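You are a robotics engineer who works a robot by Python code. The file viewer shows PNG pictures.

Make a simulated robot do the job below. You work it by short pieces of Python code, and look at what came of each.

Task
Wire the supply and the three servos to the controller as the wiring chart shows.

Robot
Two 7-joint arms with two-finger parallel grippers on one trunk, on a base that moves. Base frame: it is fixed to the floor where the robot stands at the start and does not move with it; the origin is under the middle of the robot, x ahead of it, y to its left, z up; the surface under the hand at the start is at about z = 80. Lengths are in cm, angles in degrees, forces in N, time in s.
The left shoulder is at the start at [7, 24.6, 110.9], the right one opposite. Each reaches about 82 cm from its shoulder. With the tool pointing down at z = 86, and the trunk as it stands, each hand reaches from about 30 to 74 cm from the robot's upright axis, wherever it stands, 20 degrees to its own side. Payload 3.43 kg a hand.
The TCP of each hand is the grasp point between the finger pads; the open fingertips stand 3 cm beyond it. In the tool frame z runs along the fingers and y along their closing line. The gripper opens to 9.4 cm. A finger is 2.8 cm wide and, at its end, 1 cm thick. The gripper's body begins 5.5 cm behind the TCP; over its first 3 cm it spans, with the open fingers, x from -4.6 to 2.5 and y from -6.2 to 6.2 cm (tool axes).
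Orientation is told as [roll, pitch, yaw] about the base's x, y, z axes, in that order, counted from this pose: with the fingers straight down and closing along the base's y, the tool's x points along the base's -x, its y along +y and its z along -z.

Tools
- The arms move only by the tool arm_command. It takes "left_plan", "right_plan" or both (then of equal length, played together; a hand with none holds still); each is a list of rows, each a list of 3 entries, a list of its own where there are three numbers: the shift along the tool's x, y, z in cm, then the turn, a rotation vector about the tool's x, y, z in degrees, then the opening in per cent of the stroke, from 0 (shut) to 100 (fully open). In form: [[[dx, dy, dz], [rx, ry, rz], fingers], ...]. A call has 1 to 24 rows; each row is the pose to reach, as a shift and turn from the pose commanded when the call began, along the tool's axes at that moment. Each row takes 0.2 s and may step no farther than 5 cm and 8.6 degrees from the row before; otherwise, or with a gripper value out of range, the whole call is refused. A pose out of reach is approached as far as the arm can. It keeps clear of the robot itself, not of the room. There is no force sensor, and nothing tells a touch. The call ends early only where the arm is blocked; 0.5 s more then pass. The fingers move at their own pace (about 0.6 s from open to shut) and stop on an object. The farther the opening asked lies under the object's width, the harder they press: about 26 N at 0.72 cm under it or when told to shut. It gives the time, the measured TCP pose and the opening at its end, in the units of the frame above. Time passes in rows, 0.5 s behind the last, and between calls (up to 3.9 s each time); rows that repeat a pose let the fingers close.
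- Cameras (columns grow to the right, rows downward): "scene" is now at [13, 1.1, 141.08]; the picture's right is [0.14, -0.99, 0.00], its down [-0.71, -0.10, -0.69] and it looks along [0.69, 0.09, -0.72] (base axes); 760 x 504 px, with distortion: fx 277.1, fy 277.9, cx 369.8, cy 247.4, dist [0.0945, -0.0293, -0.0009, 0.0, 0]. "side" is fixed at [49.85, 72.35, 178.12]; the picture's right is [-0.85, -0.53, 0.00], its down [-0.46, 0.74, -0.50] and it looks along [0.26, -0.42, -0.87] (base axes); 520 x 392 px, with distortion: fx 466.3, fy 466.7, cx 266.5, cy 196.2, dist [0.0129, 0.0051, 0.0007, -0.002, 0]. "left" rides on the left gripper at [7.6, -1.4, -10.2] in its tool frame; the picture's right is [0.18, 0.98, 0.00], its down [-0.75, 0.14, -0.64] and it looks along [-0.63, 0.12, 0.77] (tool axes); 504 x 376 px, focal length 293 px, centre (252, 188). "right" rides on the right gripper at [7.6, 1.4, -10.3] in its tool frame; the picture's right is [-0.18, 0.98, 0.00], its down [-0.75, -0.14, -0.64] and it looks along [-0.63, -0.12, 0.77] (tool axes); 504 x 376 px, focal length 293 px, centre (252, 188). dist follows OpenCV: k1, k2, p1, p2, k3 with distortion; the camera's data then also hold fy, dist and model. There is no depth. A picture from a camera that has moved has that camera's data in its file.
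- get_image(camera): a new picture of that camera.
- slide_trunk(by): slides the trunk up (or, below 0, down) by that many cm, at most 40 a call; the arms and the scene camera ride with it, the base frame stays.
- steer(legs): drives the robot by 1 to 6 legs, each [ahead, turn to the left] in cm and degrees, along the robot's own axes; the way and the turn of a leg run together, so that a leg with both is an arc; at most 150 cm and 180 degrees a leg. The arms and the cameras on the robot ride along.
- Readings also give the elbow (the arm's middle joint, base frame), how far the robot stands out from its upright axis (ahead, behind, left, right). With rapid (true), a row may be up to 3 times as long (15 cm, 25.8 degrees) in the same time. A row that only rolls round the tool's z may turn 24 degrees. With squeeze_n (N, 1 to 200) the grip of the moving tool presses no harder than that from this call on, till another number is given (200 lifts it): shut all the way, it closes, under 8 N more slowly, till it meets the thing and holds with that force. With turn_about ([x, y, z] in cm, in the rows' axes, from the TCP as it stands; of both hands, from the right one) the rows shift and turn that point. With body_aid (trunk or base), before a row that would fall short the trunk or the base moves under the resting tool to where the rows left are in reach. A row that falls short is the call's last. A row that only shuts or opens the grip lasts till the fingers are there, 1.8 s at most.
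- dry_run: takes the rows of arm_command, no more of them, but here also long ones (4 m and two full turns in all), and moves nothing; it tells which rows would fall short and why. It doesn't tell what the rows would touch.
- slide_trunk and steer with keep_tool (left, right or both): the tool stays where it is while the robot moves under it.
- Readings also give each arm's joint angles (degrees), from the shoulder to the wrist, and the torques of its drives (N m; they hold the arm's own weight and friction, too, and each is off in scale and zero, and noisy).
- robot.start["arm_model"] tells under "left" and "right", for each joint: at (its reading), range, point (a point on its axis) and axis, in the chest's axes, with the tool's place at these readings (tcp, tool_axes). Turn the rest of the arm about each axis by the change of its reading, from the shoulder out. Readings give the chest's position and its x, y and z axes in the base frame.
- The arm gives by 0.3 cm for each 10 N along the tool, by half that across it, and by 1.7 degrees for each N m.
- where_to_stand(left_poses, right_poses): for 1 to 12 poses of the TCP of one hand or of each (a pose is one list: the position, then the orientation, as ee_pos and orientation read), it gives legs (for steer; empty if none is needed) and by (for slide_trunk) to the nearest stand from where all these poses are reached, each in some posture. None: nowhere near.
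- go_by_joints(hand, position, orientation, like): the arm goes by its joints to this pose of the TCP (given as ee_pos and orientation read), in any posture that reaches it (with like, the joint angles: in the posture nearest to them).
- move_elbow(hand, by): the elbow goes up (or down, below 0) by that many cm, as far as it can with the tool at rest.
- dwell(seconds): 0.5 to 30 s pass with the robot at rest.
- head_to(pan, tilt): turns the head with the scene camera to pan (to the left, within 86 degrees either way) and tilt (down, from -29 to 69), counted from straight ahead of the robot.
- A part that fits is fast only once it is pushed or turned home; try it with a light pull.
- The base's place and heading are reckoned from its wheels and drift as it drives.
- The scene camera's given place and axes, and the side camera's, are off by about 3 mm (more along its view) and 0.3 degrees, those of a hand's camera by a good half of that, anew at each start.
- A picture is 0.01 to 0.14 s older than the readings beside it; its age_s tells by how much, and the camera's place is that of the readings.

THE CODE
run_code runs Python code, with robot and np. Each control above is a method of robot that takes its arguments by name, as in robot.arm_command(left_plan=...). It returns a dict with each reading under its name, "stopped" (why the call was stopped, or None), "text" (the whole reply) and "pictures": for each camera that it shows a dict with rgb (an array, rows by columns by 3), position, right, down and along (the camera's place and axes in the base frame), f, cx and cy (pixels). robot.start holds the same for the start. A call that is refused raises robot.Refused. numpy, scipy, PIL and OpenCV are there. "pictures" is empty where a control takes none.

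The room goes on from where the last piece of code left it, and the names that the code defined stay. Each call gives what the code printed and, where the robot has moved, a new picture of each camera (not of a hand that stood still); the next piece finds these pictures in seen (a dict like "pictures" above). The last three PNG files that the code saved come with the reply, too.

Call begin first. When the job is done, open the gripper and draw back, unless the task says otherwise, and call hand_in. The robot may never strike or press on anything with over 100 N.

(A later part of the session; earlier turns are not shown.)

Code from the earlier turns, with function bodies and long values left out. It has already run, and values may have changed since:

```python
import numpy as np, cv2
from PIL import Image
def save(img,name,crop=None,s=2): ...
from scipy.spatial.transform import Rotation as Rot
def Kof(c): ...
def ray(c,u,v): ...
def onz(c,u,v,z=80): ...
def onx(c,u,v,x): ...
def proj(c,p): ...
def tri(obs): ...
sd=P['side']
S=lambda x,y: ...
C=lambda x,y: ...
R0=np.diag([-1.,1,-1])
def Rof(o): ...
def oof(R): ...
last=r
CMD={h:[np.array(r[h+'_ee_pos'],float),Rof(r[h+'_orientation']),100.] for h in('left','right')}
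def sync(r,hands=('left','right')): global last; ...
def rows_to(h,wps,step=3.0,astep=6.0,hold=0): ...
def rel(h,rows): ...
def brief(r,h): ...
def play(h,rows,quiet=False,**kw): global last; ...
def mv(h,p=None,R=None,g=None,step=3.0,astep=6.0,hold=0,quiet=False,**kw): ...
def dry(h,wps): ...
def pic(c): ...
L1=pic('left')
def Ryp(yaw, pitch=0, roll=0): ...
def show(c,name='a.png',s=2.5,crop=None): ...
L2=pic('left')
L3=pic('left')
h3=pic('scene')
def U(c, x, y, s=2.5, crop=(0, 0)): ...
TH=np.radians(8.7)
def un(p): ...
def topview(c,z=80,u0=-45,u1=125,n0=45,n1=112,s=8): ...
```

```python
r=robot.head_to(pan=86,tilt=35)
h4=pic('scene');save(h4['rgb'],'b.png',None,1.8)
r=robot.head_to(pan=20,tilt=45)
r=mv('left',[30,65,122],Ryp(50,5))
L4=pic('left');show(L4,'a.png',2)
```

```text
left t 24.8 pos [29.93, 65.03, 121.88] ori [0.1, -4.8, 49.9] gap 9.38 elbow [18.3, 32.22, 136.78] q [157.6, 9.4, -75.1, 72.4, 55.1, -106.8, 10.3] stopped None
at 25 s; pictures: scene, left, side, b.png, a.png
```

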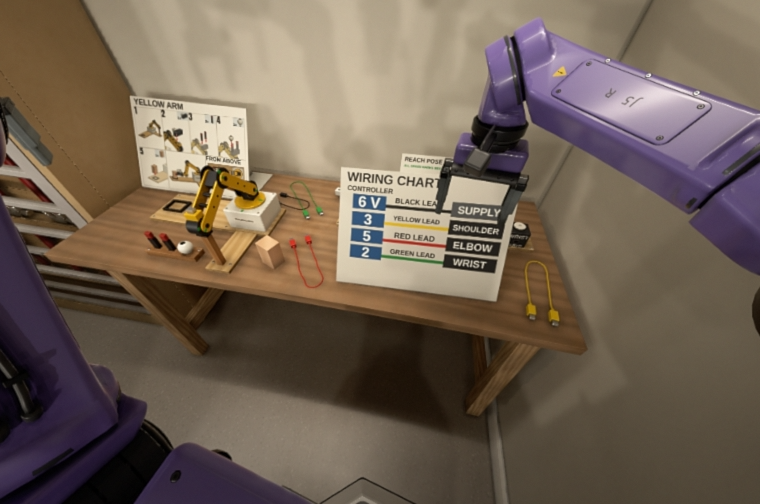

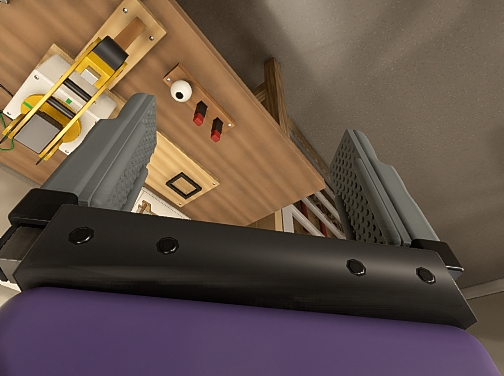

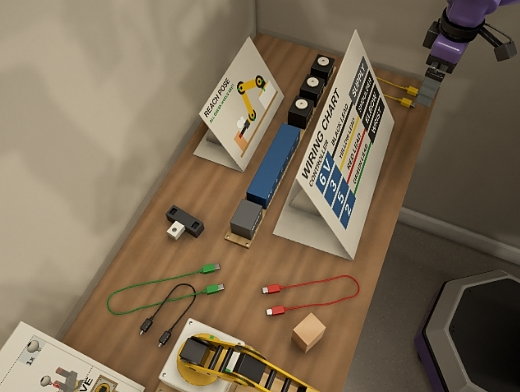

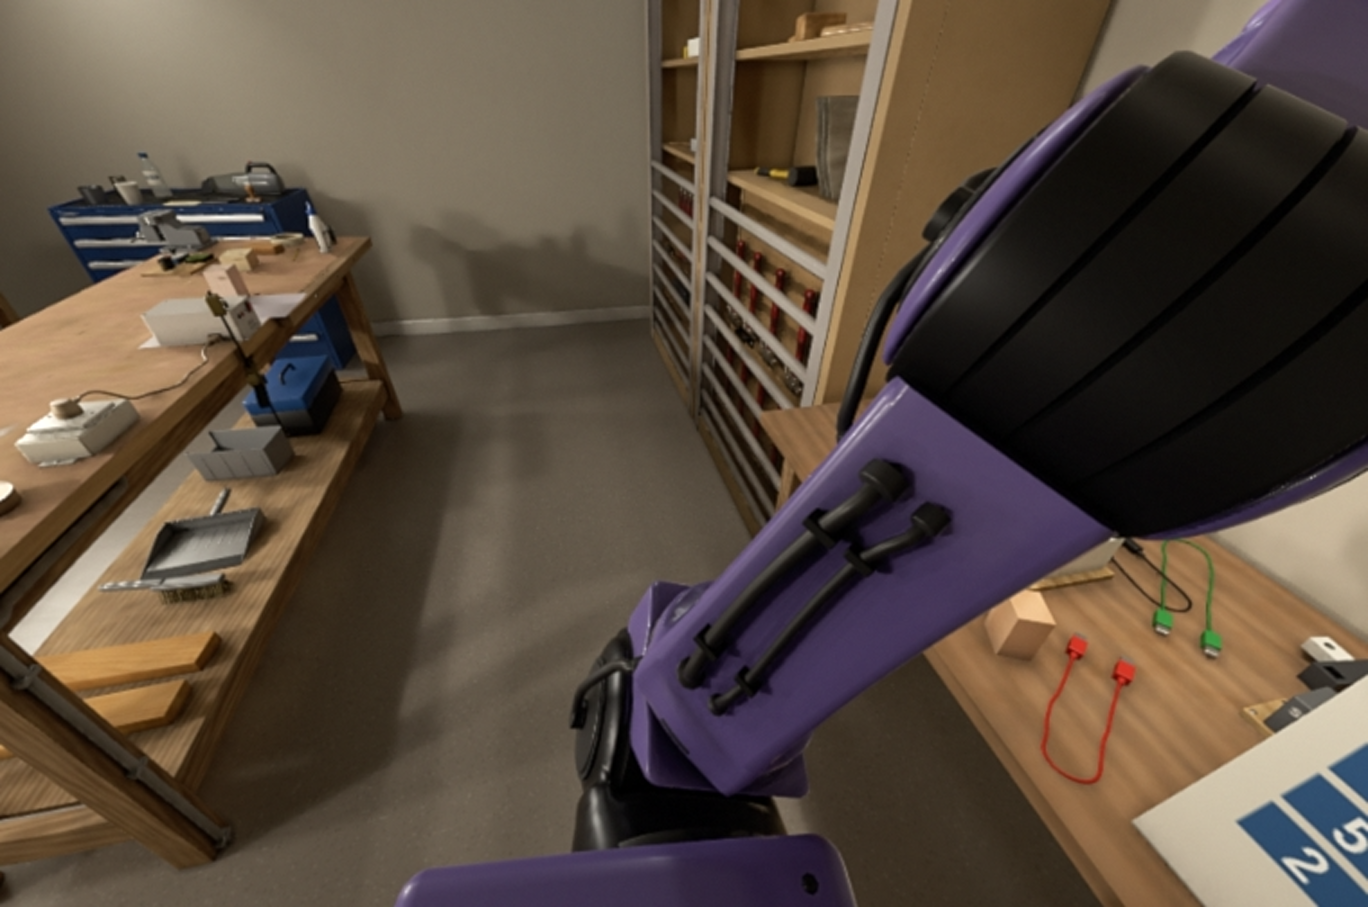

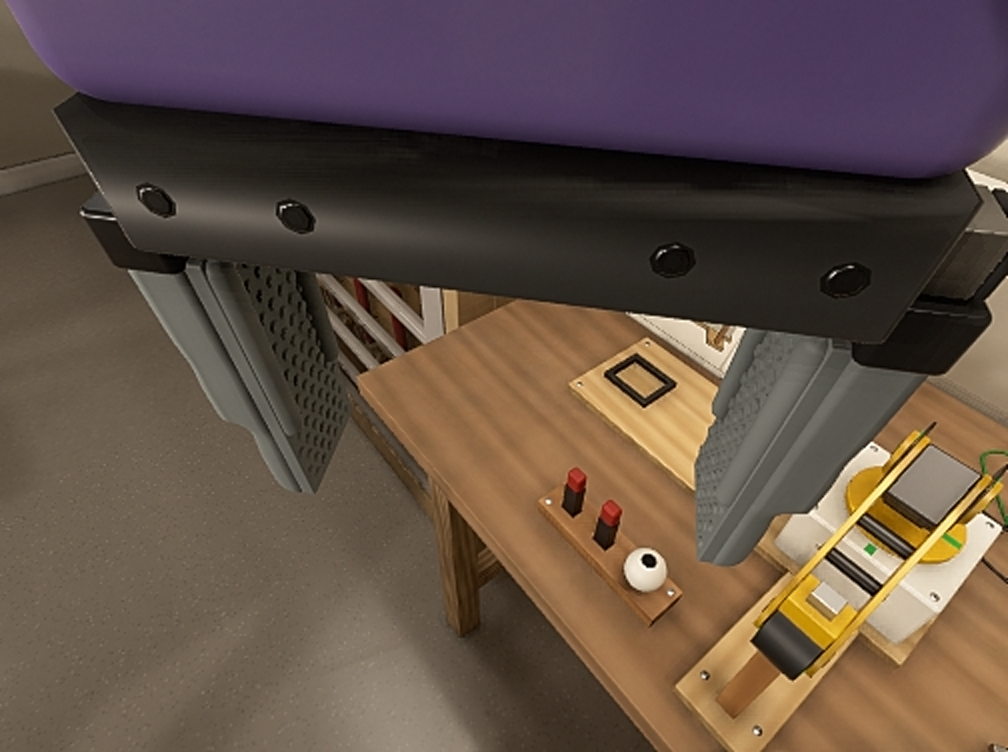

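```python
def H(c,x,y,s): return (c,(x+.5)/s-.5,(y+.5)/s-.5)
def vline(obs):
    A=[];b=[]
    for o in obs:
        p,r=ray(*o); nn=np.array([-r[1],r[0]]);nn/=np.linalg.norm(nn);A.append(nn);b.append(nn@p[:2])
    x=np.linalg.lstsq(np.array(A),np.array(b),rcond=None)[0];return np.array([x[0],x[1],0])
q=vline([H(h4,828,350,1.8),U(L4,445,320,2),U(L3,198,400,2)]);print('cab corner',q,un(q))
for p in [(652,335),(700,420),(760,532),(215,862),(398,418)]:
    q=onz(*H(h4,*p,1.8),0);print(p,q,un(q))
for n,p in dict(tblFL=(358,378),tblL=(515,302),rack=(537,503),rackb=(556,487),board=(570,385),board2=(647,338),card=(630,315),cardb=(720,372)).items():
    q=onz(*U(L4,*p,2)); print(n,q,un(q))
print(tri([H(h4,372,238,1.8),H(h3,106,219,1.5)]))
print('toy elbow',tri([U(L4,930,428,2),U(L3,450,436,2)]))
print('toy wrist',tri([U(L4,826,598,2),U(L3,339,592,2)]))
print('pin',tri([U(L4,576,474,2),U(L3,243,528,2)]))
Image.fromarray(topview(seen['scene'],u0=20,s=10)).save('a.png')
```

```text
cab corner [ 52.54 120.22   0.  ] [110.89  70.11   0.  ]
(652, 335) [ 19.21 351.53   0.  ] [344.58  72.16   0.  ]
(700, 420) [ 39.58 234.68   0.  ] [225.99  74.63   0.  ]
(760, 532) [ 52.9 149.8   0. ] [140.07  74.95   0.  ]
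(215, 862) [-90.56  59.56   0.  ] [ 72.57 -80.51   0.  ]
(398, 418) [-119.59  247.04    0.  ] [262.29 -80.85   0.  ]
tblFL [ 35.5  109.46  80.  ] [102.83  51.64  80.  ]
tblL [ 59.84 113.11  80.  ] [102.76  76.26  80.  ]
rack [45.27 83.9  80.  ] [76.09 57.44 80.  ]
rackb [48.01 84.58 80.  ] [76.34 60.26 80.  ]
board [57.55 96.02 80.  ] [86.21 71.41 80.  ]
board2 [71.32 98.23 80.  ] [86.32 85.36 80.  ]
card [ 72.32 103.09  80.  ] [90.96 87.08 80.  ]
cardb [75.26 88.86 80.  ] [76.45 87.83 80.  ]
(array([-99.67, 240.34,  89.95]), [0.06, 0.06])
toy elbow (array([ 60.25,  64.6 , 103.79]), [0.05, 0.05])
toy wrist (array([48.83, 60.85, 99.22]), [0.08, 0.08])
pin (array([47.52, 81.41, 86.69]), [0.04, 0.04])
at 25 s; pictures: a.png
```

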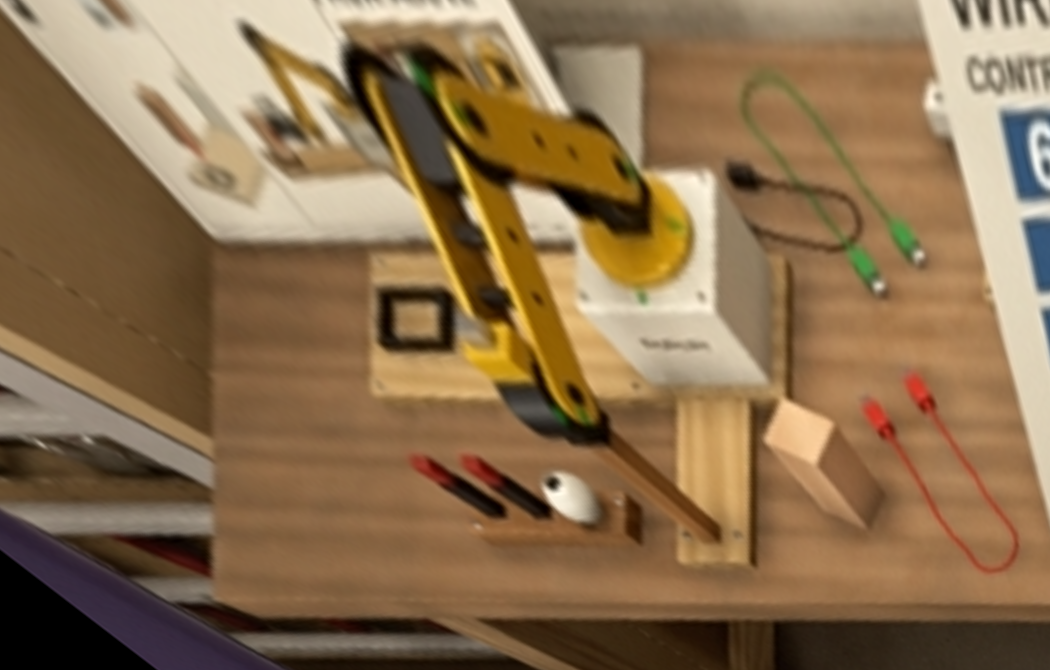

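```python
from scipy.optimize import least_squares
AM=robot.start['arm_model']
def fk(h,q,chest=None):
    m=AM[h];R=np.eye(3);t=np.zeros(3);pts=[]
    for i in range(7):
        a=np.array(m['axis'][i]);a/=np.linalg.norm(a);p=np.array(m['point'][i])
        pts.append(R@p+t)
        Ri=Rot.from_rotvec(a*np.radians(q[i]-m['at'][i])).as_matrix()
        t=R@(p-Ri@p)+t;R=R@Ri
    tcp=R@np.array(m['tcp'])+t;Rt=R@np.array(m['tool_axes']).T
    pts=np.array(pts)
    if chest is not None:
        c,Rc=chest;tcp=Rc@tcp+c;Rt=Rc@Rt;pts=pts@Rc.T+c
    return tcp,Rt,pts
def chest_of(r): return np.array(r['chest position']),np.array(r['chest axes']).T
def chest_at(u,n,head,z): return xy(u,n,z),Rot.from_euler('z',head,degrees=True).as_matrix()
def xy(u,n,z): return np.array([-np.sin(TH)*u+np.cos(TH)*n,np.cos(TH)*u+np.sin(TH)*n,z])
for h in('left','right'):
    t,R,_=fk(h,last[h+'_joint angles'],chest_of(last));print(t,oof(R),last[h+'_ee_pos'],last[h+'_orientation'])
def ik(h,p,R,chest,q0,w=0.01):
    rg=np.array(AM[h]['range'])
    q0=np.clip(q0,rg[:,0]+1,rg[:,1]-1)
    def f(q):
        t,Rt,_=fk(h,q,chest)
        return np.r_[t-p,20*Rot.from_matrix(Rt@R.T).as_rotvec(),w*0.1*(q-q0)]
    s=least_squares(f,q0,bounds=(rg[:,0],rg[:,1]),max_nfev=60)
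    return s.x,np.linalg.norm(s.fun[:6])
# mirror posture of the right arm
ch=chest_of(last)
for q0 in ([150,0,40,80,-50,96,12],[150,0,40,80,50,96,12],[150,0,40,80,-50,-96,12]):
    print(ik('right',np.array([42,-14,118.]),Rof([0,0,0]),ch,np.array(q0,float)))
# chart pinch
nc=np.array([np.cos(np.radians(11.3)),np.sin(np.radians(11.3)),0]);uc=np.array([-nc[1],nc[0],0]);ez=np.array([0,0,1.])
dface=-np.sin(np.radians(30))*nc-np.cos(np.radians(30))*ez
ctop=np.array([73.25,10.3,106.15])
def Rzx(z,x):
    z=z/np.linalg.norm(z);x=x-z*(x@z);x/=np.linalg.norm(x);return np.stack([x,np.cross(z,x),z],1)
for sx in(1,-1):
    Rg=Rzx(dface,sx*uc)
    for (u,n,hd,z) in [(0,22,8.7,120),(0,26,8.7,120),(5,24,0,120)]:
        print(sx,u,n,ik('left',ctop,Rg,chest_at(u,n,hd,z),np.array([125,5,-28,53,47,-89,-90*sx],float)))
```

```text
[ 29.85  65.08 121.85] [ 0.04 -4.76 49.88] [29.93, 65.03, 121.88] [0.1, -4.8, 49.9]
[ 55.97   0.   112.45] [ 0.07 -0.06 -0.2 ] [56.01, 0.02, 112.48] [0.1, -0.1, -0.2]
(array([ 170.  ,   19.98,   34.91,   99.68,    9.09, -101.05,   67.51]), np.float64(0.0009229896665052375))
(array([ 147.4 ,   36.97,   65.08,   99.72,   94.58,  119.18, -165.23]), np.float64(0.0007477102658152124))
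(array([ 170.  ,   19.98,   34.91,   99.68,    9.09, -101.05,   67.51]), np.float64(0.000274211562828773))
1 0 22 (array([ 118.82,  -23.  ,    9.36,   44.52,   58.16, -122.8 ,  -22.14]), np.float64(0.0009066940645914655))
1 0 26 (array([ 130.02,  -23.  ,   13.54,   62.74,   53.23, -110.78,  -30.04]), np.float64(0.00041486921780869567))
1 5 24 (array([ 128.63,  -23.  ,    4.94,   61.46,   61.21, -111.91,  -28.57]), np.float64(0.0004222325854592368))
-1 0 22 (array([ 118.77,  -23.  ,    9.37,   44.46,   58.17, -122.83,  157.9 ]), np.float64(0.0009093232609088361))
-1 0 26 (array([ 129.99,  -23.  ,   13.54,   62.7 ,   53.23, -110.79,  149.98]), np.float64(0.0004154197958601291))
-1 5 24 (array([ 128.6 ,  -23.  ,    4.94,   61.42,   61.21, -111.92,  151.45]), np.float64(0.00042281034831221444))
at 25 s; pictures: none, as the robot has not moved
```

```python
rng=np.random.default_rng(0)
def sols(h,p,R,ch,n=25):
    rg=np.array(AM[h]['range']);out=[]
    for i in range(n):
        q0=rng.uniform(rg[:,0],rg[:,1]);q0[0]=rng.uniform(60,160);q0[1]=rng.uniform(0,60)
        q,e=ik(h,p,R,ch,q0,0.003)
        if e<0.05:
            mar=np.min(np.minimum(q-rg[:,0],rg[:,1]-q))
            out.append((mar,q,fk(h,q,ch)[2][3]))
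    out.sort(key=lambda x:-x[0]);return out
ch=chest_at(3,22,8.7,112)
for h,u in(('right',-30),('right',0),('left',20),('left',0)):
    print(h,u)
    for m,q,e in sols(h,xy(u,77,86),Ryp(8.7,0),ch)[:7]: print('  ',round(m),q.round(0),un(e).round(0))
```

```text
right -30
   56 [109.  51.  52.  88. -53. -81.  52.] [-43.  48. 117.]
   56 [ 86.  57.  84.  88. -62. -97.  60.] [-44.  47. 111.]
   56 [  81.   57.   90.   88.  -64. -100.   61.] [-44.  47. 109.]
   42 [128.  30.  15.  88. -27. -57.  31.] [-35.  51. 125.]
   41 [129.  26.  11.  88. -21. -55.  27.] [-34.  51. 126.]
   36 [130.  13.  -1.  88.   2. -49.  10.] [-28.  52. 128.]
   25 [129.   2. -11.  88.  24. -49.  -4.] [-23.  53. 128.]
right 0
   39 [  81.   16.   92.   75.  -65. -105.   92.] [-27.  57. 107.]
   39 [ 90.  16.  78.  75. -58. -94.  87.] [-27.  58. 112.]
   38 [ 92.  15.  75.  75. -57. -91.  86.] [-26.  58. 112.]
   32 [105.   9.  56.  75. -44. -77.  77.] [-24.  57. 118.]
   26 [ 105.   10.   57.   75.   92.   77. -146.] [-24.  57. 118.]
   25 [  98.   13.   67.   75.   78.   85. -147.] [-26.  58. 115.]
   23 [116.  -0.  39.  75. -26. -65.  65.] [-20.  56. 122.]
left 20
   43 [120.  20.  34.  88. -35. -62.  57.] [ 36.  54. 124.]
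   33 [125.  10.  22.  88. -20. -54.  45.] [ 32.  54. 126.]
   33 [126.  10.  22.  88. -19. -54.  44.] [ 32.  54. 126.]
   32 [126.   9.  21.  88. -18. -53.  43.] [ 31.  54. 127.]
   31 [126.   8.  20.  88. -16. -53.  42.] [ 31.  54. 127.]
   30 [127.   7.  19.  88. -14. -52.  40.] [ 30.  54. 127.]
   19 [129.  -4.   8.  88.   7. -48.  25.] [ 25.  53. 128.]
left 0
   28 [  82.    5.   89.   65.  -64. -103.   92.] [ 27.  58. 108.]
   26 [ 96.   3.  69.  65. -50. -87.  85.] [ 26.  58. 114.]
   25 [ 97.   2.  67.  65. -49. -86.  84.] [ 26.  58. 114.]
   25 [  97.    2.   66.   65.   83.   85. -146.] [ 26.  58. 115.]
   25 [ 98.   2.  65.  65. -47. -85.  83.] [ 26.  58. 115.]
   24 [ 99.   1.  64.  65. -46. -84.  83.] [ 26.  58. 115.]
   21 [ 105.   -2.   54.   65.   99.   77. -146.] [ 24.  57. 118.]
at 25 s; pictures: none, as the robot has not moved
```

```python
r=robot.slide_trunk(by=9);sync(r)
r=mv('right',[45,-5,124],Ryp(8,0))
ch=chest_of(r);print(ch[0])
for p,R in (([36,-18,122],Ryp(0,0)),([36,-18,112],Ryp(0,0))):
  for m,q,e in sols('right',np.array(p,float),R,ch)[:12]: print('  ',round(m),q.round(0),e.round(0))
  print()
```

```text
right t 28.2 pos [45.15, -5.08, 124.18] ori [0.0, -0.2, 8.0] gap 9.4 elbow [27.58, -33.5, 138.47] q [133.8, 23.1, 74.8, 89.3, 90.7, 116.2, -164.5] stopped None
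[  0.     0.05 119.94]
   24 [ 129.   56.   87.  120.   -9. -130.  115.] [ 22. -47. 132.]
   24 [ 120.   56.   96.  120.   -7. -137.  122.] [ 23. -47. 130.]
   14 [ 151.   52.   63.  120.   93.  115. -158.] [ 18. -46. 137.]
   14 [ 136.   55.   79.  120.   82.  125. -158.] [ 21. -47. 133.]
   13 [ 128.   56.   88.  120.   76.  131. -159.] [ 22. -47. 131.]
   9 [ 161.   48.   52.  120.   -9. -109.   91.] [ 16. -45. 139.]
   0 [ 170.   42.   42.  120.   -6. -102.   82.] [ 13. -43. 142.]
   0 [ 170.   42.   42.  120.   -6. -102.   82.] [ 13. -43. 142.]

   13 [147.  54.  53. 131. -29. -97.  93.] [ 19. -47. 135.]
   13 [ 100.   60.  101.  131.  -28. -127.  118.] [ 24. -48. 123.]
   13 [  90.   59.  111.  131.  -26. -134.  124.] [ 24. -48. 121.]
   13 [ 147.   54.   53.  131.   92.   97. -146.] [ 19. -47. 135.]
   13 [ 130.   59.   70.  131.   80.  108. -147.] [ 21. -48. 130.]
   11 [ 159.   47.   41.  131.  103.   87. -147.] [ 17. -44. 139.]
   3 [167.  39.  32. 131. -22. -79.  74.] [ 15. -41. 142.]
   3 [167.  38.  32. 131. -22. -78.  74.] [ 15. -41. 142.]
   0 [170.  34.  28. 131. -19. -75.  69.] [ 14. -40. 144.]
at 28 s; pictures: scene, right, left, side
```

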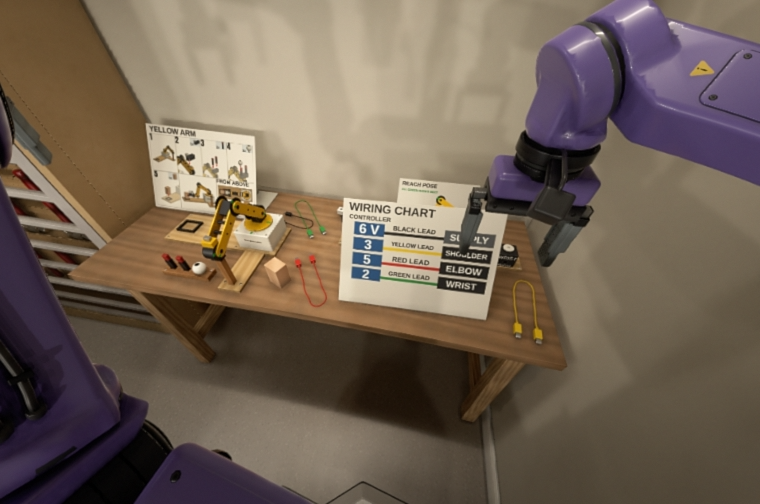

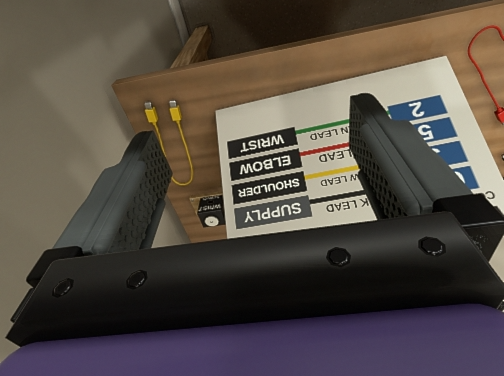

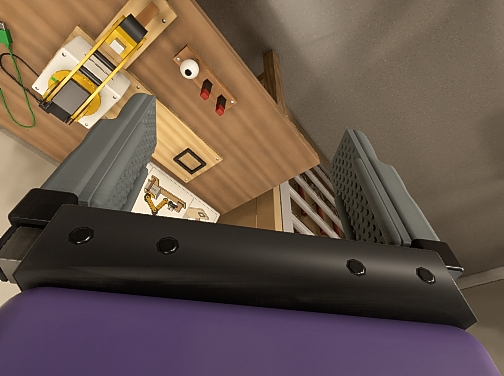

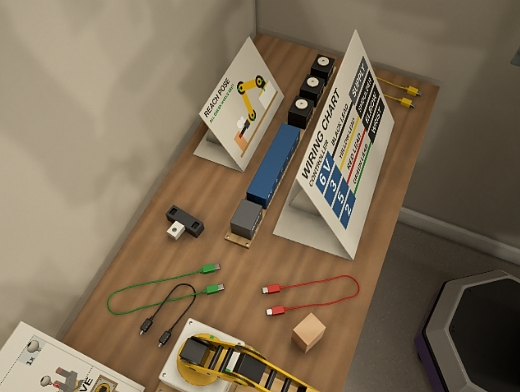

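```python
r=mv('left',[36,44,128],Ryp(10,0))
r=robot.steer(legs=[[0,60],[28,0],[0,-51.3]]);sync(r);print(r['text'])
r=robot.head_to(pan=-5,tilt=52)
```

```text
left t 30.6 pos [36.1, 43.96, 128.24] ori [0.0, 0.1, 10.4] gap 9.38 elbow [16.15, 17.47, 146.49] q [164.7, -19.9, -55.0, 101.0, 56.9, -104.8, -11.9] stopped None
t: 37.9
left_ee_pos: [44.4, 73.03, 128.14]
left_orientation: [0.0, -0.3, 17.9]
left_finger_gap: 9.38
left_joint angles: [165.0, -19.7, -54.8, 101.2, 56.6, -104.5, -12.4]
left_joint torques: [6.9, -2.15, -2.72, -6.52, -0.05, 0.11, -0.05]
left_elbow: [27.79, 43.57, 146.62]
right_ee_pos: [60.27, 25.67, 124.07]
right_orientation: [0.0, 0.0, 16.0]
right_finger_gap: 9.4
right_joint angles: [133.7, 23.0, 74.8, 89.2, 90.7, 116.1, -164.3]
right_joint torques: [15.55, 2.51, 5.65, -5.04, -0.04, 0.02, 0.11]
right_elbow: [46.76, -4.73, 138.56]
trunk travel left (down, up): [-77.9, 6.1]
robot x, y, heading: [15.0, 24.08, 7.8]
stands out: [50.7, 27.2, 50.4, 40.5]
chest position: [14.88, 24.47, 119.87]
chest axes: [[0.9902, 0.1399, -0.0001], [-0.1399, 0.9902, 0.0003], [0.0002, -0.0003, 1.0]]
head pan, tilt: [20.0, 45.0]
at 39 s; pictures: scene, right, left, side
```

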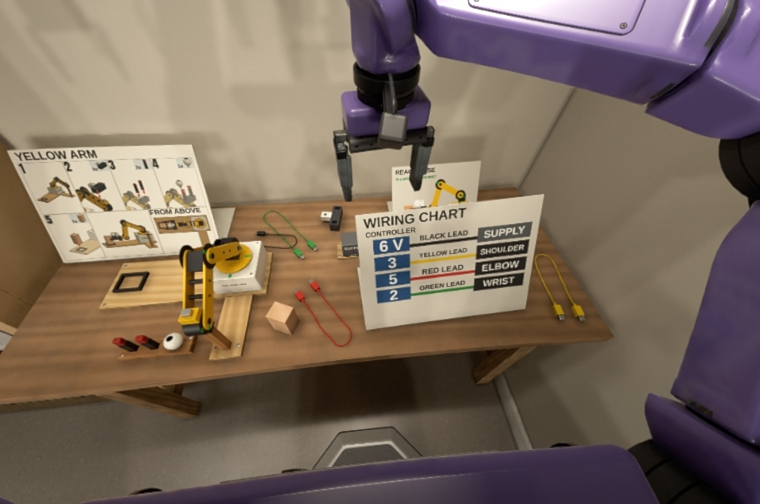

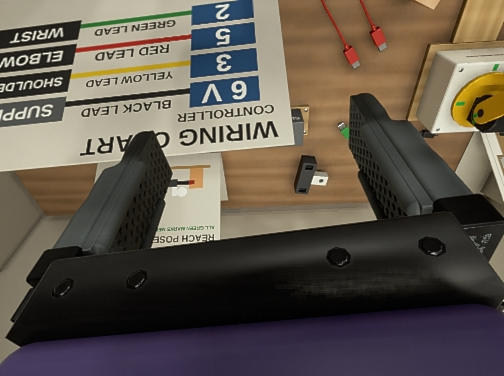

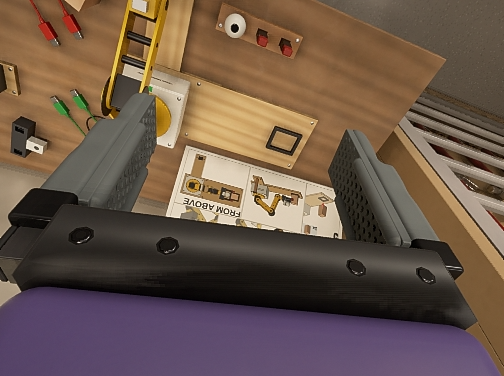

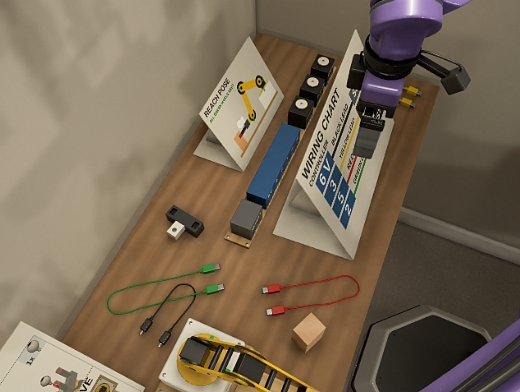

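```python
s2=seen['scene']
for p in ([69.08,31.08,106.37],[77.43,-10.5,105.95],[54.32,28.04,80.46],[62.59,-13.21,80.19]): print(proj(s2,p))
ch=chest_of(last)
for sx in(1,-1):
    Rg=Rzx(dface,sx*uc);print(sx,oof(Rg))
    for back in(0,12):
      print(' back',back)
      for m,q,e in sols('right',ctop-back*dface,Rg,ch,20)[:6]: print('  ',round(m),q.round(0),un(e).round(0))
```

```text
[354.07 215.78]
[543.2  196.26]
[365.31 329.9 ]
[523.97 309.58]
1 [-30.    0.  -78.7]
 back 0
   36 [ 116.   14.   35.   53.  103.  128. -121.] [ -8.  52. 130.]
   28 [ 110.   20.   52.   53.   84.  136. -120.] [-11.  52. 128.]
   25 [ 108.   22.   58.   53.   76.  139. -121.] [-12.  52. 127.]
   20 [ 121.   -3.   -0.   53.  140.  121. -133.] [ -1.  51. 132.]
   16 [ 102.   24.   71.   53.   59.  148. -125.] [-12.  52. 124.]
   11 [ 120.  -11.  -15.   53.  153.  123. -141.] [  2.  51. 132.]
 back 12
-1 [ 30.    0.  101.3]
 back 0
   36 [ 116.   14.   35.   53.   14. -128.  -30.] [ -9.  52. 130.]
   36 [117.  13.  32.  53. 106. 127.  59.] [ -8.  52. 130.]
   34 [115.  16.  39.  53.  98. 130.  59.] [ -9.  52. 130.]
   31 [ 112.   19.   47.   53.    7. -133.  -22.] [-10.  52. 128.]
   31 [112.  19.  47.  53.  89. 133.  60.] [-10.  52. 128.]
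   28 [110.  20.  52.  53.  84. 136.  60.] [-11.  52. 128.]
 back 12
at 39 s; pictures: none, as the robot has not moved
```

```python
r=robot.steer(legs=[[8,0]]);sync(r);print(r['robot x, y, heading'],r['stopped'])
Rg=Rzx(dface,uc)
print(dry('right',[(ctop-9*dface+[0,0,4],Rg,None),(ctop-9*dface,Rg,None),(ctop,Rg,None)])['text'])
```

```text
[22.64, 25.41, 8.1] None
every row is in reach
at 41 s; pictures: scene, right, left, side
```

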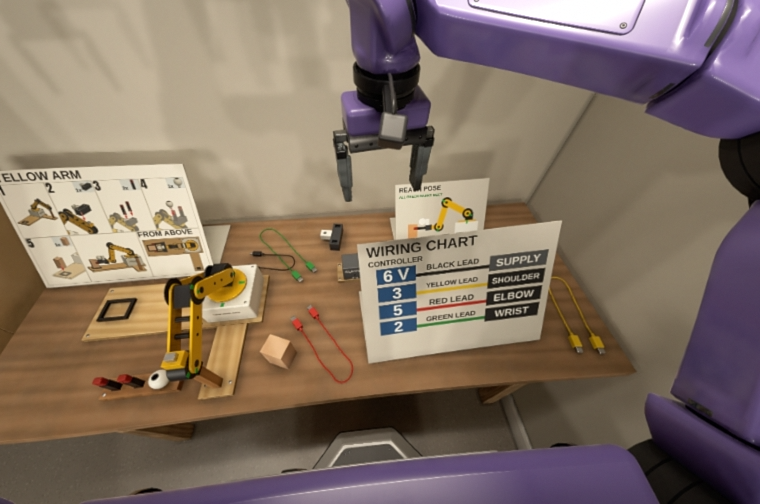

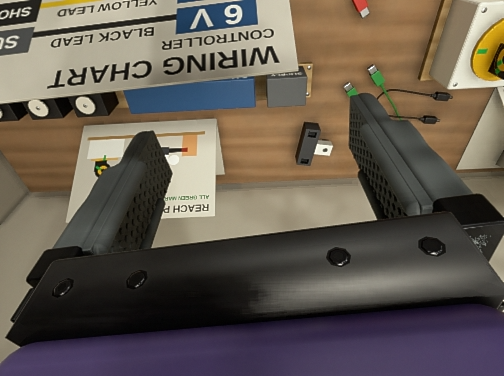

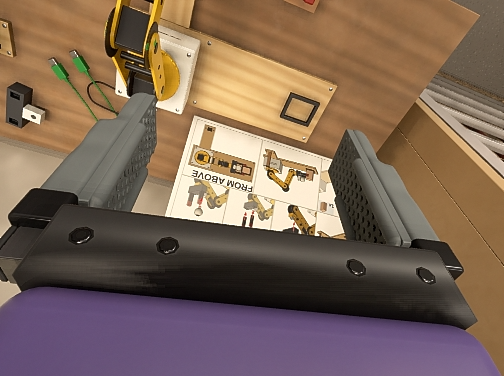

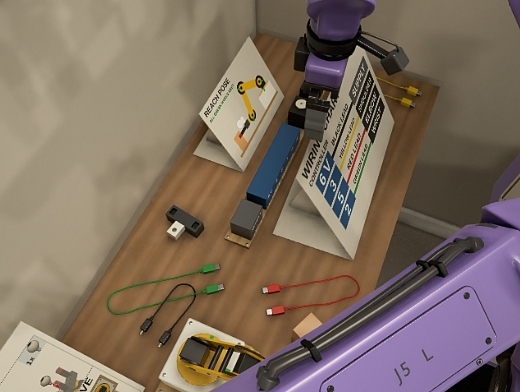

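```python
r=mv('right',ctop-9*dface+[0,0,4],Rg)
r=mv('right',ctop-7*dface,Rg)
Rc1=pic('right');show(Rc1)
```

```text
right t 45.0 pos [77.82, 11.3, 117.75] ori [-30.3, 0.1, -78.7] gap 9.4 elbow [57.47, -2.63, 135.34] q [127.5, 20.0, 43.6, 60.4, 85.4, 148.9, -129.2] stopped None
right t 46.0 pos [76.96, 11.02, 111.99] ori [-30.1, 0.1, -78.6] gap 9.4 elbow [58.33, -5.18, 132.61] q [122.0, 26.2, 49.8, 68.9, 87.5, 136.8, -115.0] stopped None
at 46 s; pictures: scene, right, left, side, a.png
```

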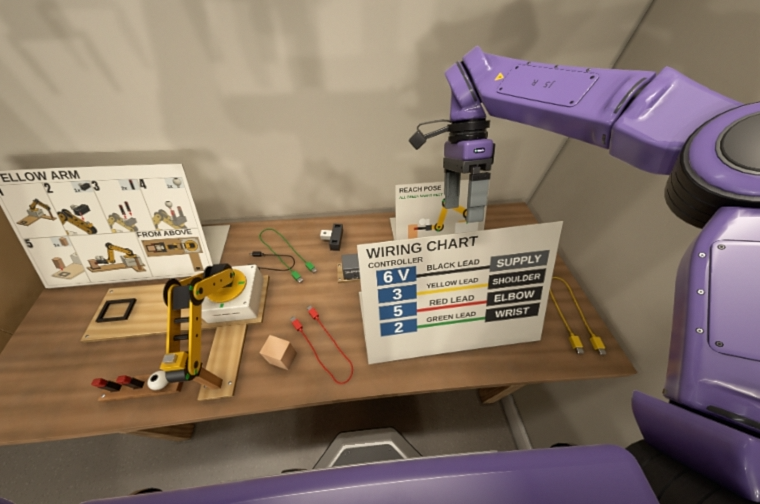

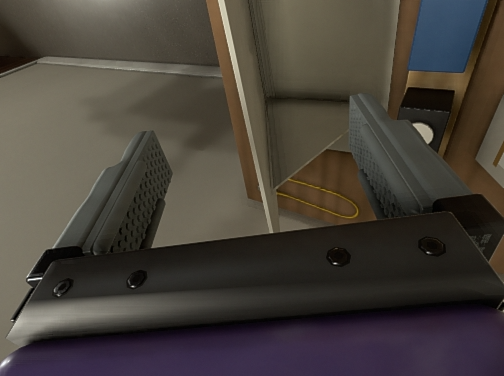

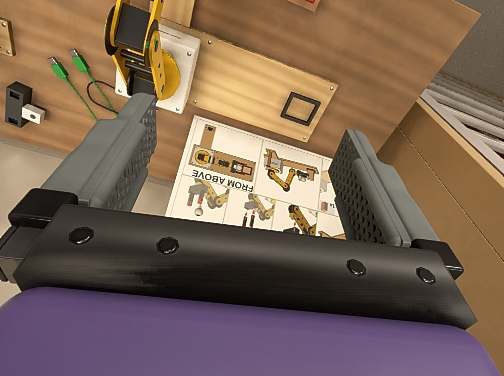

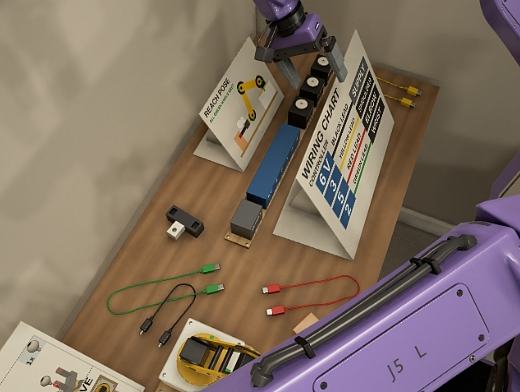

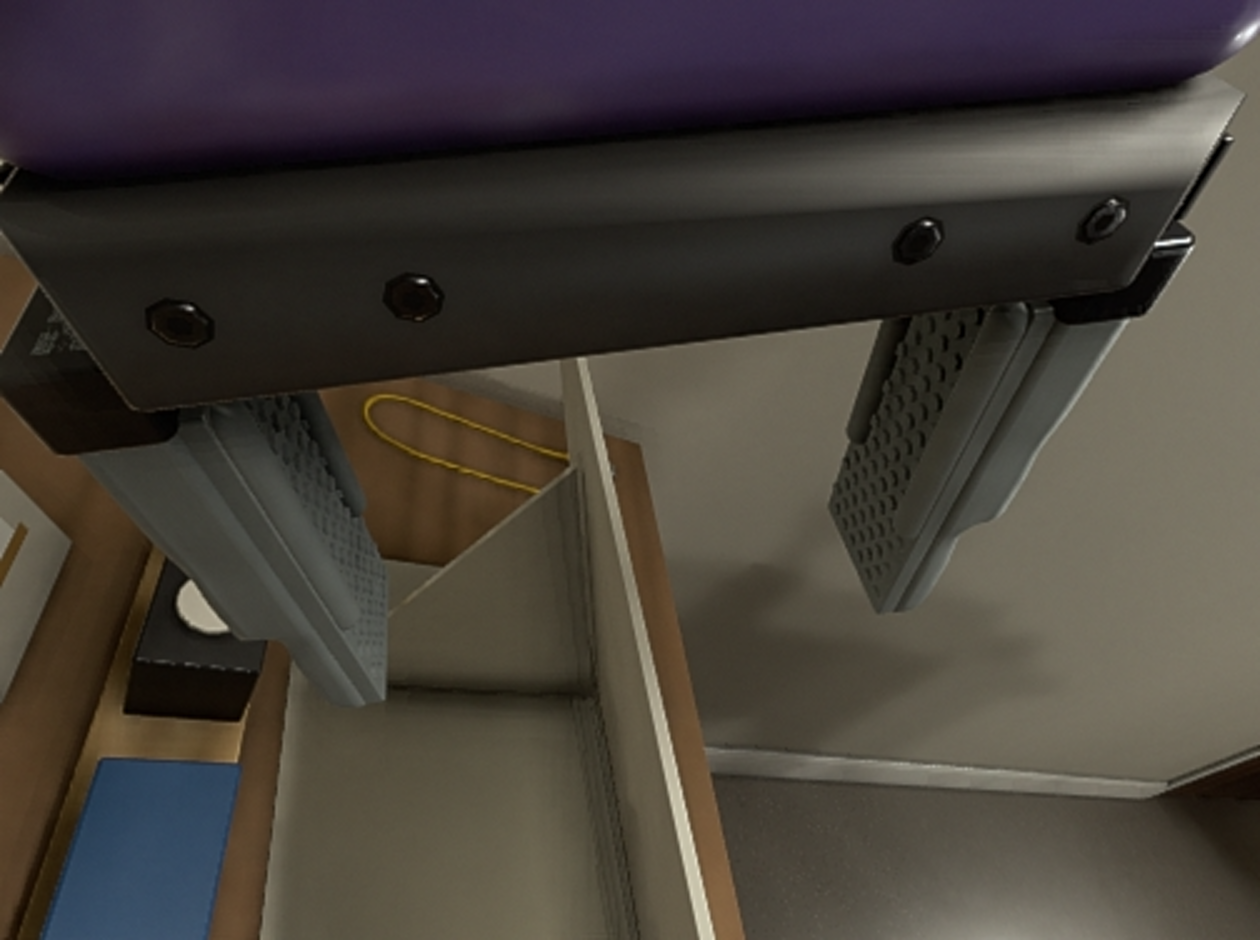

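```python
def tool(r,h): return np.array(r[h+'_ee_pos']),Rof(r[h+'_orientation'])
def on_tool(obs,T,axis,val):
    o,d=ray(*obs);p,R=T;o=R.T@(o-p);d=R.T@d
    return o+d*(val-o[axis])/d[axis]
T=tool(last,'right')
for p in [(582,360),(645,650),(705,938)]:
    q=on_tool(U(Rc1,*p),T,2,7.0);print(q,T[0]+T[1]@q)
for p in [(596,697),(636,938)]:
    w=onz(*U(Rc1,*p),80.3);print(T[1].T@(w-T[0]),w)
print(onz(*U(Rc1,290,680),80.3),onz(*U(Rc1,262,938),80.3))
print(T[1].T@(ctop-T[0]))
```

```text
[-11.56  -0.56   7.  ] [ 75.33  -1.1  106.19]
[-0.45 -0.56  7.  ] [ 73.13   9.8  106.21]
[ 5.83 -0.51  7.  ] [ 71.93  15.96 106.2 ]
[-11.93  -0.21  36.72] [61.08 -4.29 80.3 ]
[ 1.84 -0.24 36.77] [58.31  9.19 80.3 ]
[79.53 -0.51 80.3 ] [77.1  11.17 80.3 ]
[ 0.02 -0.34  6.95]
at 46 s; pictures: none, as the robot has not moved
```

```python
pg=CMD['right'][0]+Rg@np.array([0,-0.5,8.0])
r=mv('right',pg-6*dface,Rg,50)
r=mv('right',pg,Rg,40,step=1.5)
r=mv('right',None,None,0,hold=2)
chart_grasp=(pg.copy(),Rg.copy())
print(r['right_joint torques'])
A0=pic('side')
r=mv('right',pg+[0,0,1.0],step=0.3)
print(r['right_joint torques'])
A1=pic('side')
save(np.hstack([A0['rgb'][10:280,230:430],A1['rgb'][10:280,230:430]]),'a.png',None,3)
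```

```text
right t 47.0 pos [75.38, 10.73, 110.59] ori [-30.3, 0.0, -79.0] gap 4.75 elbow [57.87, -6.93, 132.05] q [121.6, 29.9, 51.6, 75.1, 88.1, 133.0, -109.0] stopped None
right t 48.5 pos [72.65, 10.08, 105.26] ori [-30.3, 0.0, -79.0] gap 3.7 elbow [57.92, -9.94, 129.92] q [117.6, 36.6, 53.9, 85.9, 88.8, 123.0, -97.9] stopped None
right t 49.4 pos [72.68, 10.1, 105.3] ori [-30.2, 0.1, -78.8] gap 0.7 elbow [57.91, -9.86, 129.7] q [117.6, 36.6, 53.9, 85.9, 88.8, 122.9, -98.0] stopped None
[16.39, -1.58, 5.99, -3.84, 0.12, 0.46, 0.28]
right t 50.7 pos [72.58, 10.16, 106.39] ori [-30.0, 0.0, -78.9] gap 0.7 elbow [57.5, -10.0, 130.14] q [118.9, 36.5, 53.9, 85.9, 88.8, 124.2, -98.4] stopped None
[18.21, -0.89, 7.04, -3.79, 0.36, 0.78, 0.25]
at 51 s; pictures: scene, right, side, a.png
```

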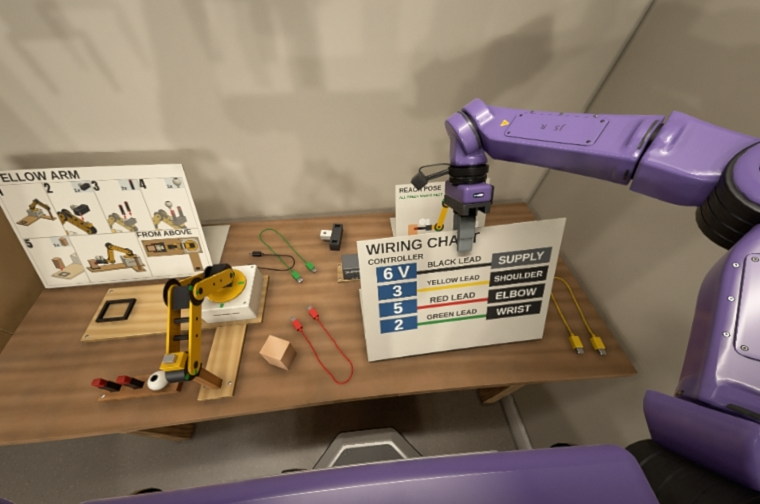

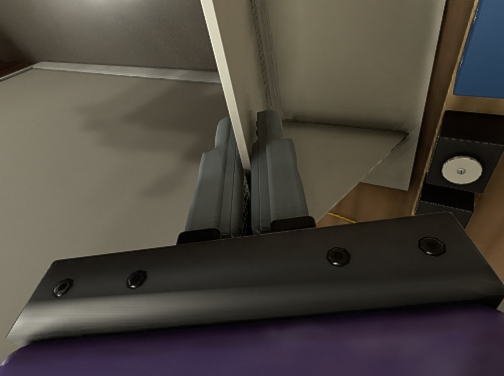

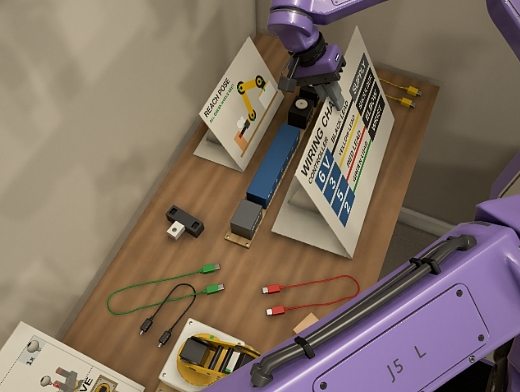

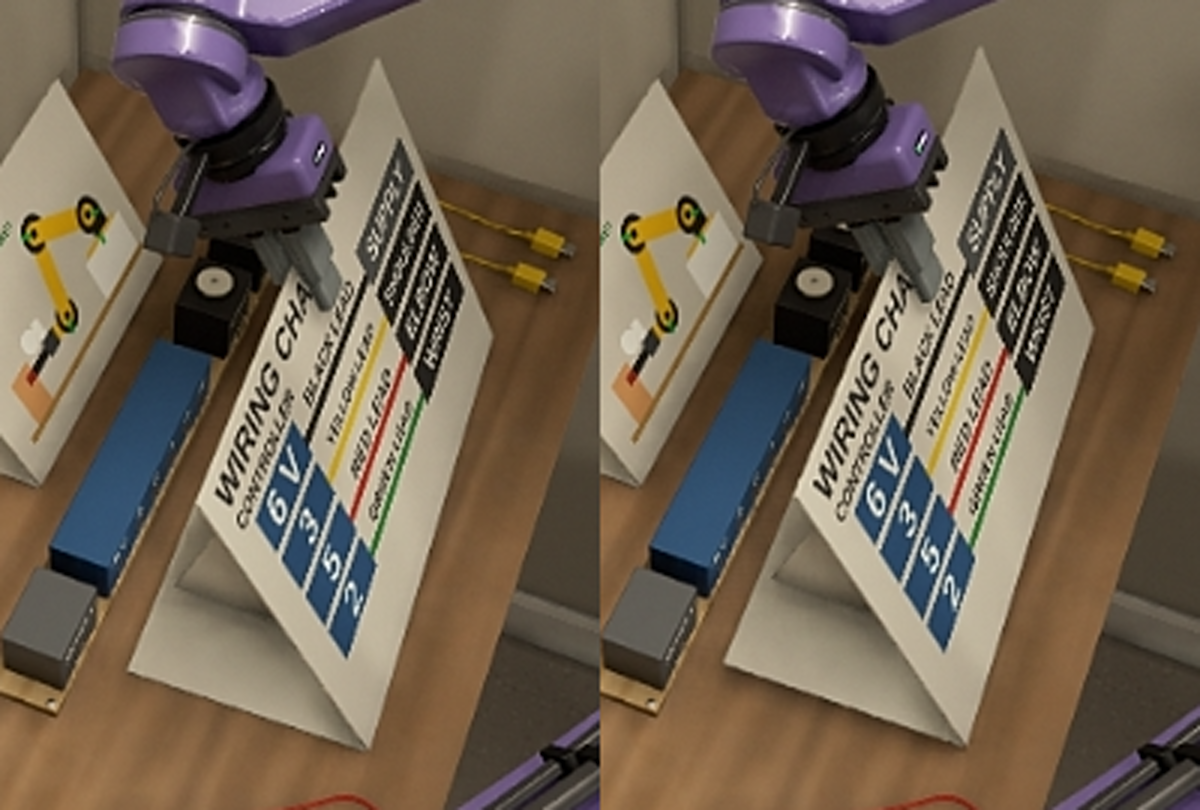

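```python
BL=np.array([54.25,28.1,80]);BR=np.array([62.6,-13.2,80])
chartW=np.array([BL,BR,BR+19.2*nc,BL+19.2*nc,[69.0,31.0,106.2],[77.35,-10.4,106.2]])
chartT=(chartW-pg)@Rg
r=mv('right',pg+[0,0,6]-1.5*nc,step=1.0)
r=mv('right',pg+[0,0,14]-2*nc,step=1.5)
T=tool(r,'right');print(proj(pic('side'),chartT@T[1].T+T[0]))
```

```text
right t 52.4 pos [71.17, 9.83, 111.45] ori [-30.0, 0.0, -78.9] gap 0.7 elbow [56.09, -11.09, 132.77] q [125.9, 37.9, 53.3, 88.8, 88.7, 130.6, -100.8] stopped None
right t 54.1 pos [70.72, 9.76, 119.39] ori [-30.0, 0.0, -78.9] gap 0.7 elbow [54.18, -9.34, 136.68] q [136.0, 33.9, 49.7, 83.9, 87.1, 143.9, -112.7] stopped None
[[371.9  235.93]
 [414.45  86.86]
 [337.73  66.46]
 [280.99 206.12]
 [310.79 133.27]
 [375.89 -26.99]]
at 54 s; pictures: scene, right, side
```

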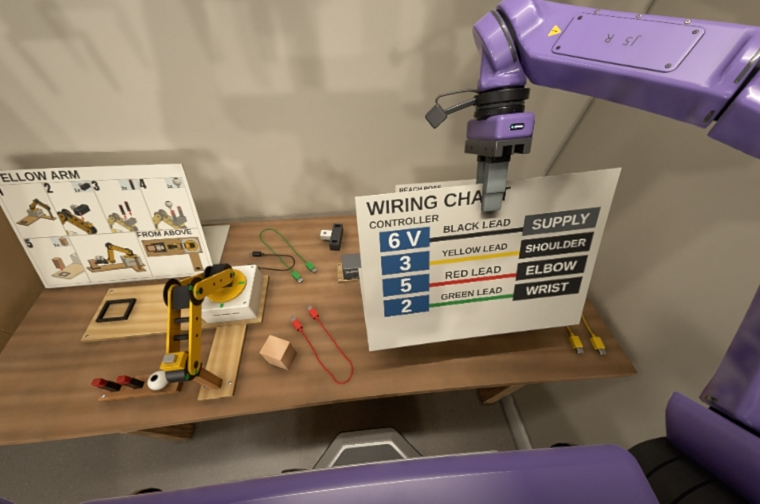

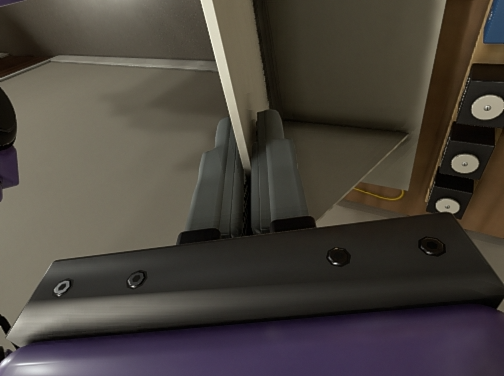

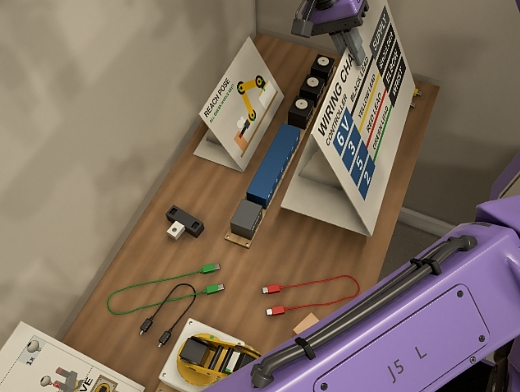

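```python
def base(r):
    x,y,h=r['robot x, y, heading'];q=un([x,y,0]);return q[0],q[1],h-8.7
def chart_corners():
    p,R,_=CMD['right'];return np.array([un(c) for c in chartT@R.T+p])
r=robot.steer(legs=[[-40,0]]);sync(r);print(base(r),r['stopped'])
r=mv('right',CMD['right'][0]+12*uc,step=1.5)
print(chart_corners())
r=robot.steer(legs=[[0,80]]);sync(r);print(base(r),r['stopped'])
print(chart_corners())
```

```text
(np.float64(22.623369591018495), np.float64(-12.845775505907763), -0.8999999999999995) None
right t 59.6 pos [29.57, 16.23, 119.52] ori [-30.0, 0.0, -78.9] gap 0.7 elbow [17.99, -8.61, 136.21] q [128.2, 21.7, 62.1, 79.3, 95.7, 138.1, -95.1] stopped None
[[ 32.05  16.66  93.81]
 [-10.04  18.44  93.81]
 [ -9.27  37.63  93.81]
 [ 32.82  35.84  93.81]
 [ 32.61  31.68 120.01]
 [ -9.59  33.45 120.01]]
(np.float64(22.220303024178623), np.float64(-12.988384561356288), 79.5) None
[[ 53.04 -17.44  93.8 ]
 [ 47.71  24.35  93.87]
 [ 66.75  26.83  93.87]
 [ 72.08 -14.97  93.8 ]
 [ 67.95 -15.51 120.  ]
 [ 62.58  26.39 120.07]]
at 64 s; pictures: scene, right, left, side
```

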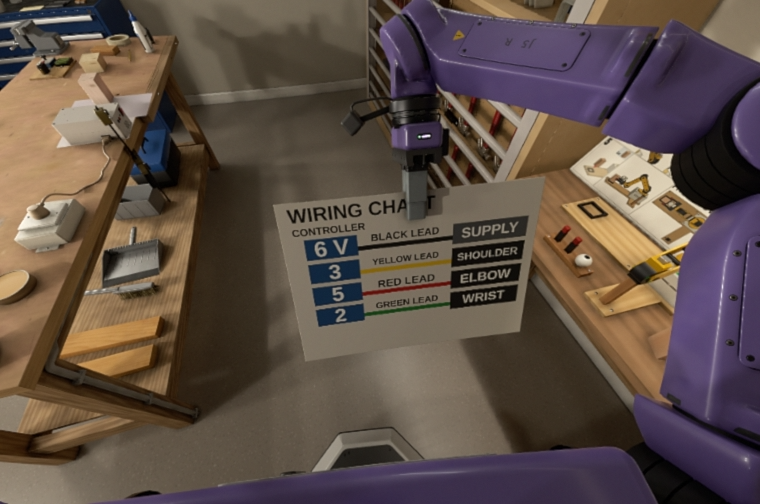

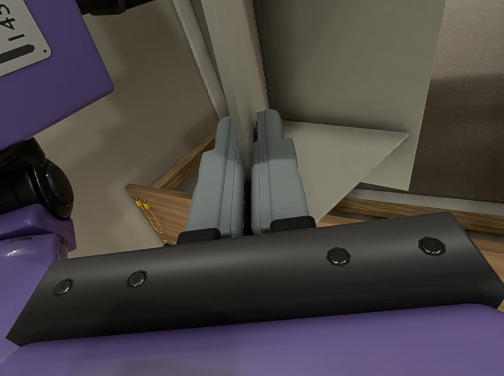

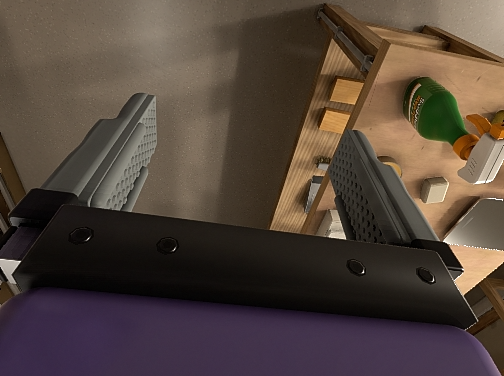

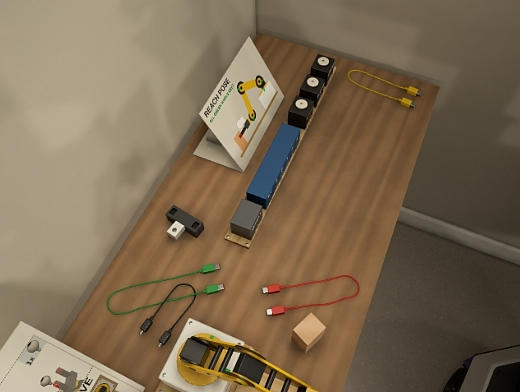

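```python
r=robot.steer(legs=[[61,0],[0,-60]]);sync(r);print(base(r),r['stopped'])
print(chart_corners())
r=robot.head_to(pan=0,tilt=45)
def chart_pose(u,n,yaw_tab,z=0):
    # pose of the hand for the stand's base centre at u,n with yaw (table frame), z above the table
    c0=chartW[:4].mean(0)
    Rz=Rot.from_euler('z',yaw_tab+8.7-11.3,degrees=True).as_matrix()
    return xy(u,n,80+z)+Rz@(pg-c0),Rz@Rg
pp,Rp=chart_pose(95.5,61,-80,14)
print(un(pp),np.array([un(c) for c in chartT@Rp.T+pp]))
```

```text
(np.float64(82.39292211788216), np.float64(-1.9496114681151173), 19.3) None
[[101.78  22.79  93.99]
 [ 62.83  38.87  93.99]
 [ 70.12  56.63  93.99]
 [109.06  40.55  93.99]
 [107.44  36.71 120.19]
 [ 68.39  52.81 120.19]]
[ 90.99  61.68 119.53] [[108.66  80.07  94.  ]
 [101.25  38.59  94.  ]
 [ 82.34  41.93  94.  ]
 [ 89.75  83.41  94.  ]
 [ 93.85  82.64 120.2 ]
 [ 86.44  41.06 120.2 ]]
at 71 s; pictures: scene, right, left, side
```

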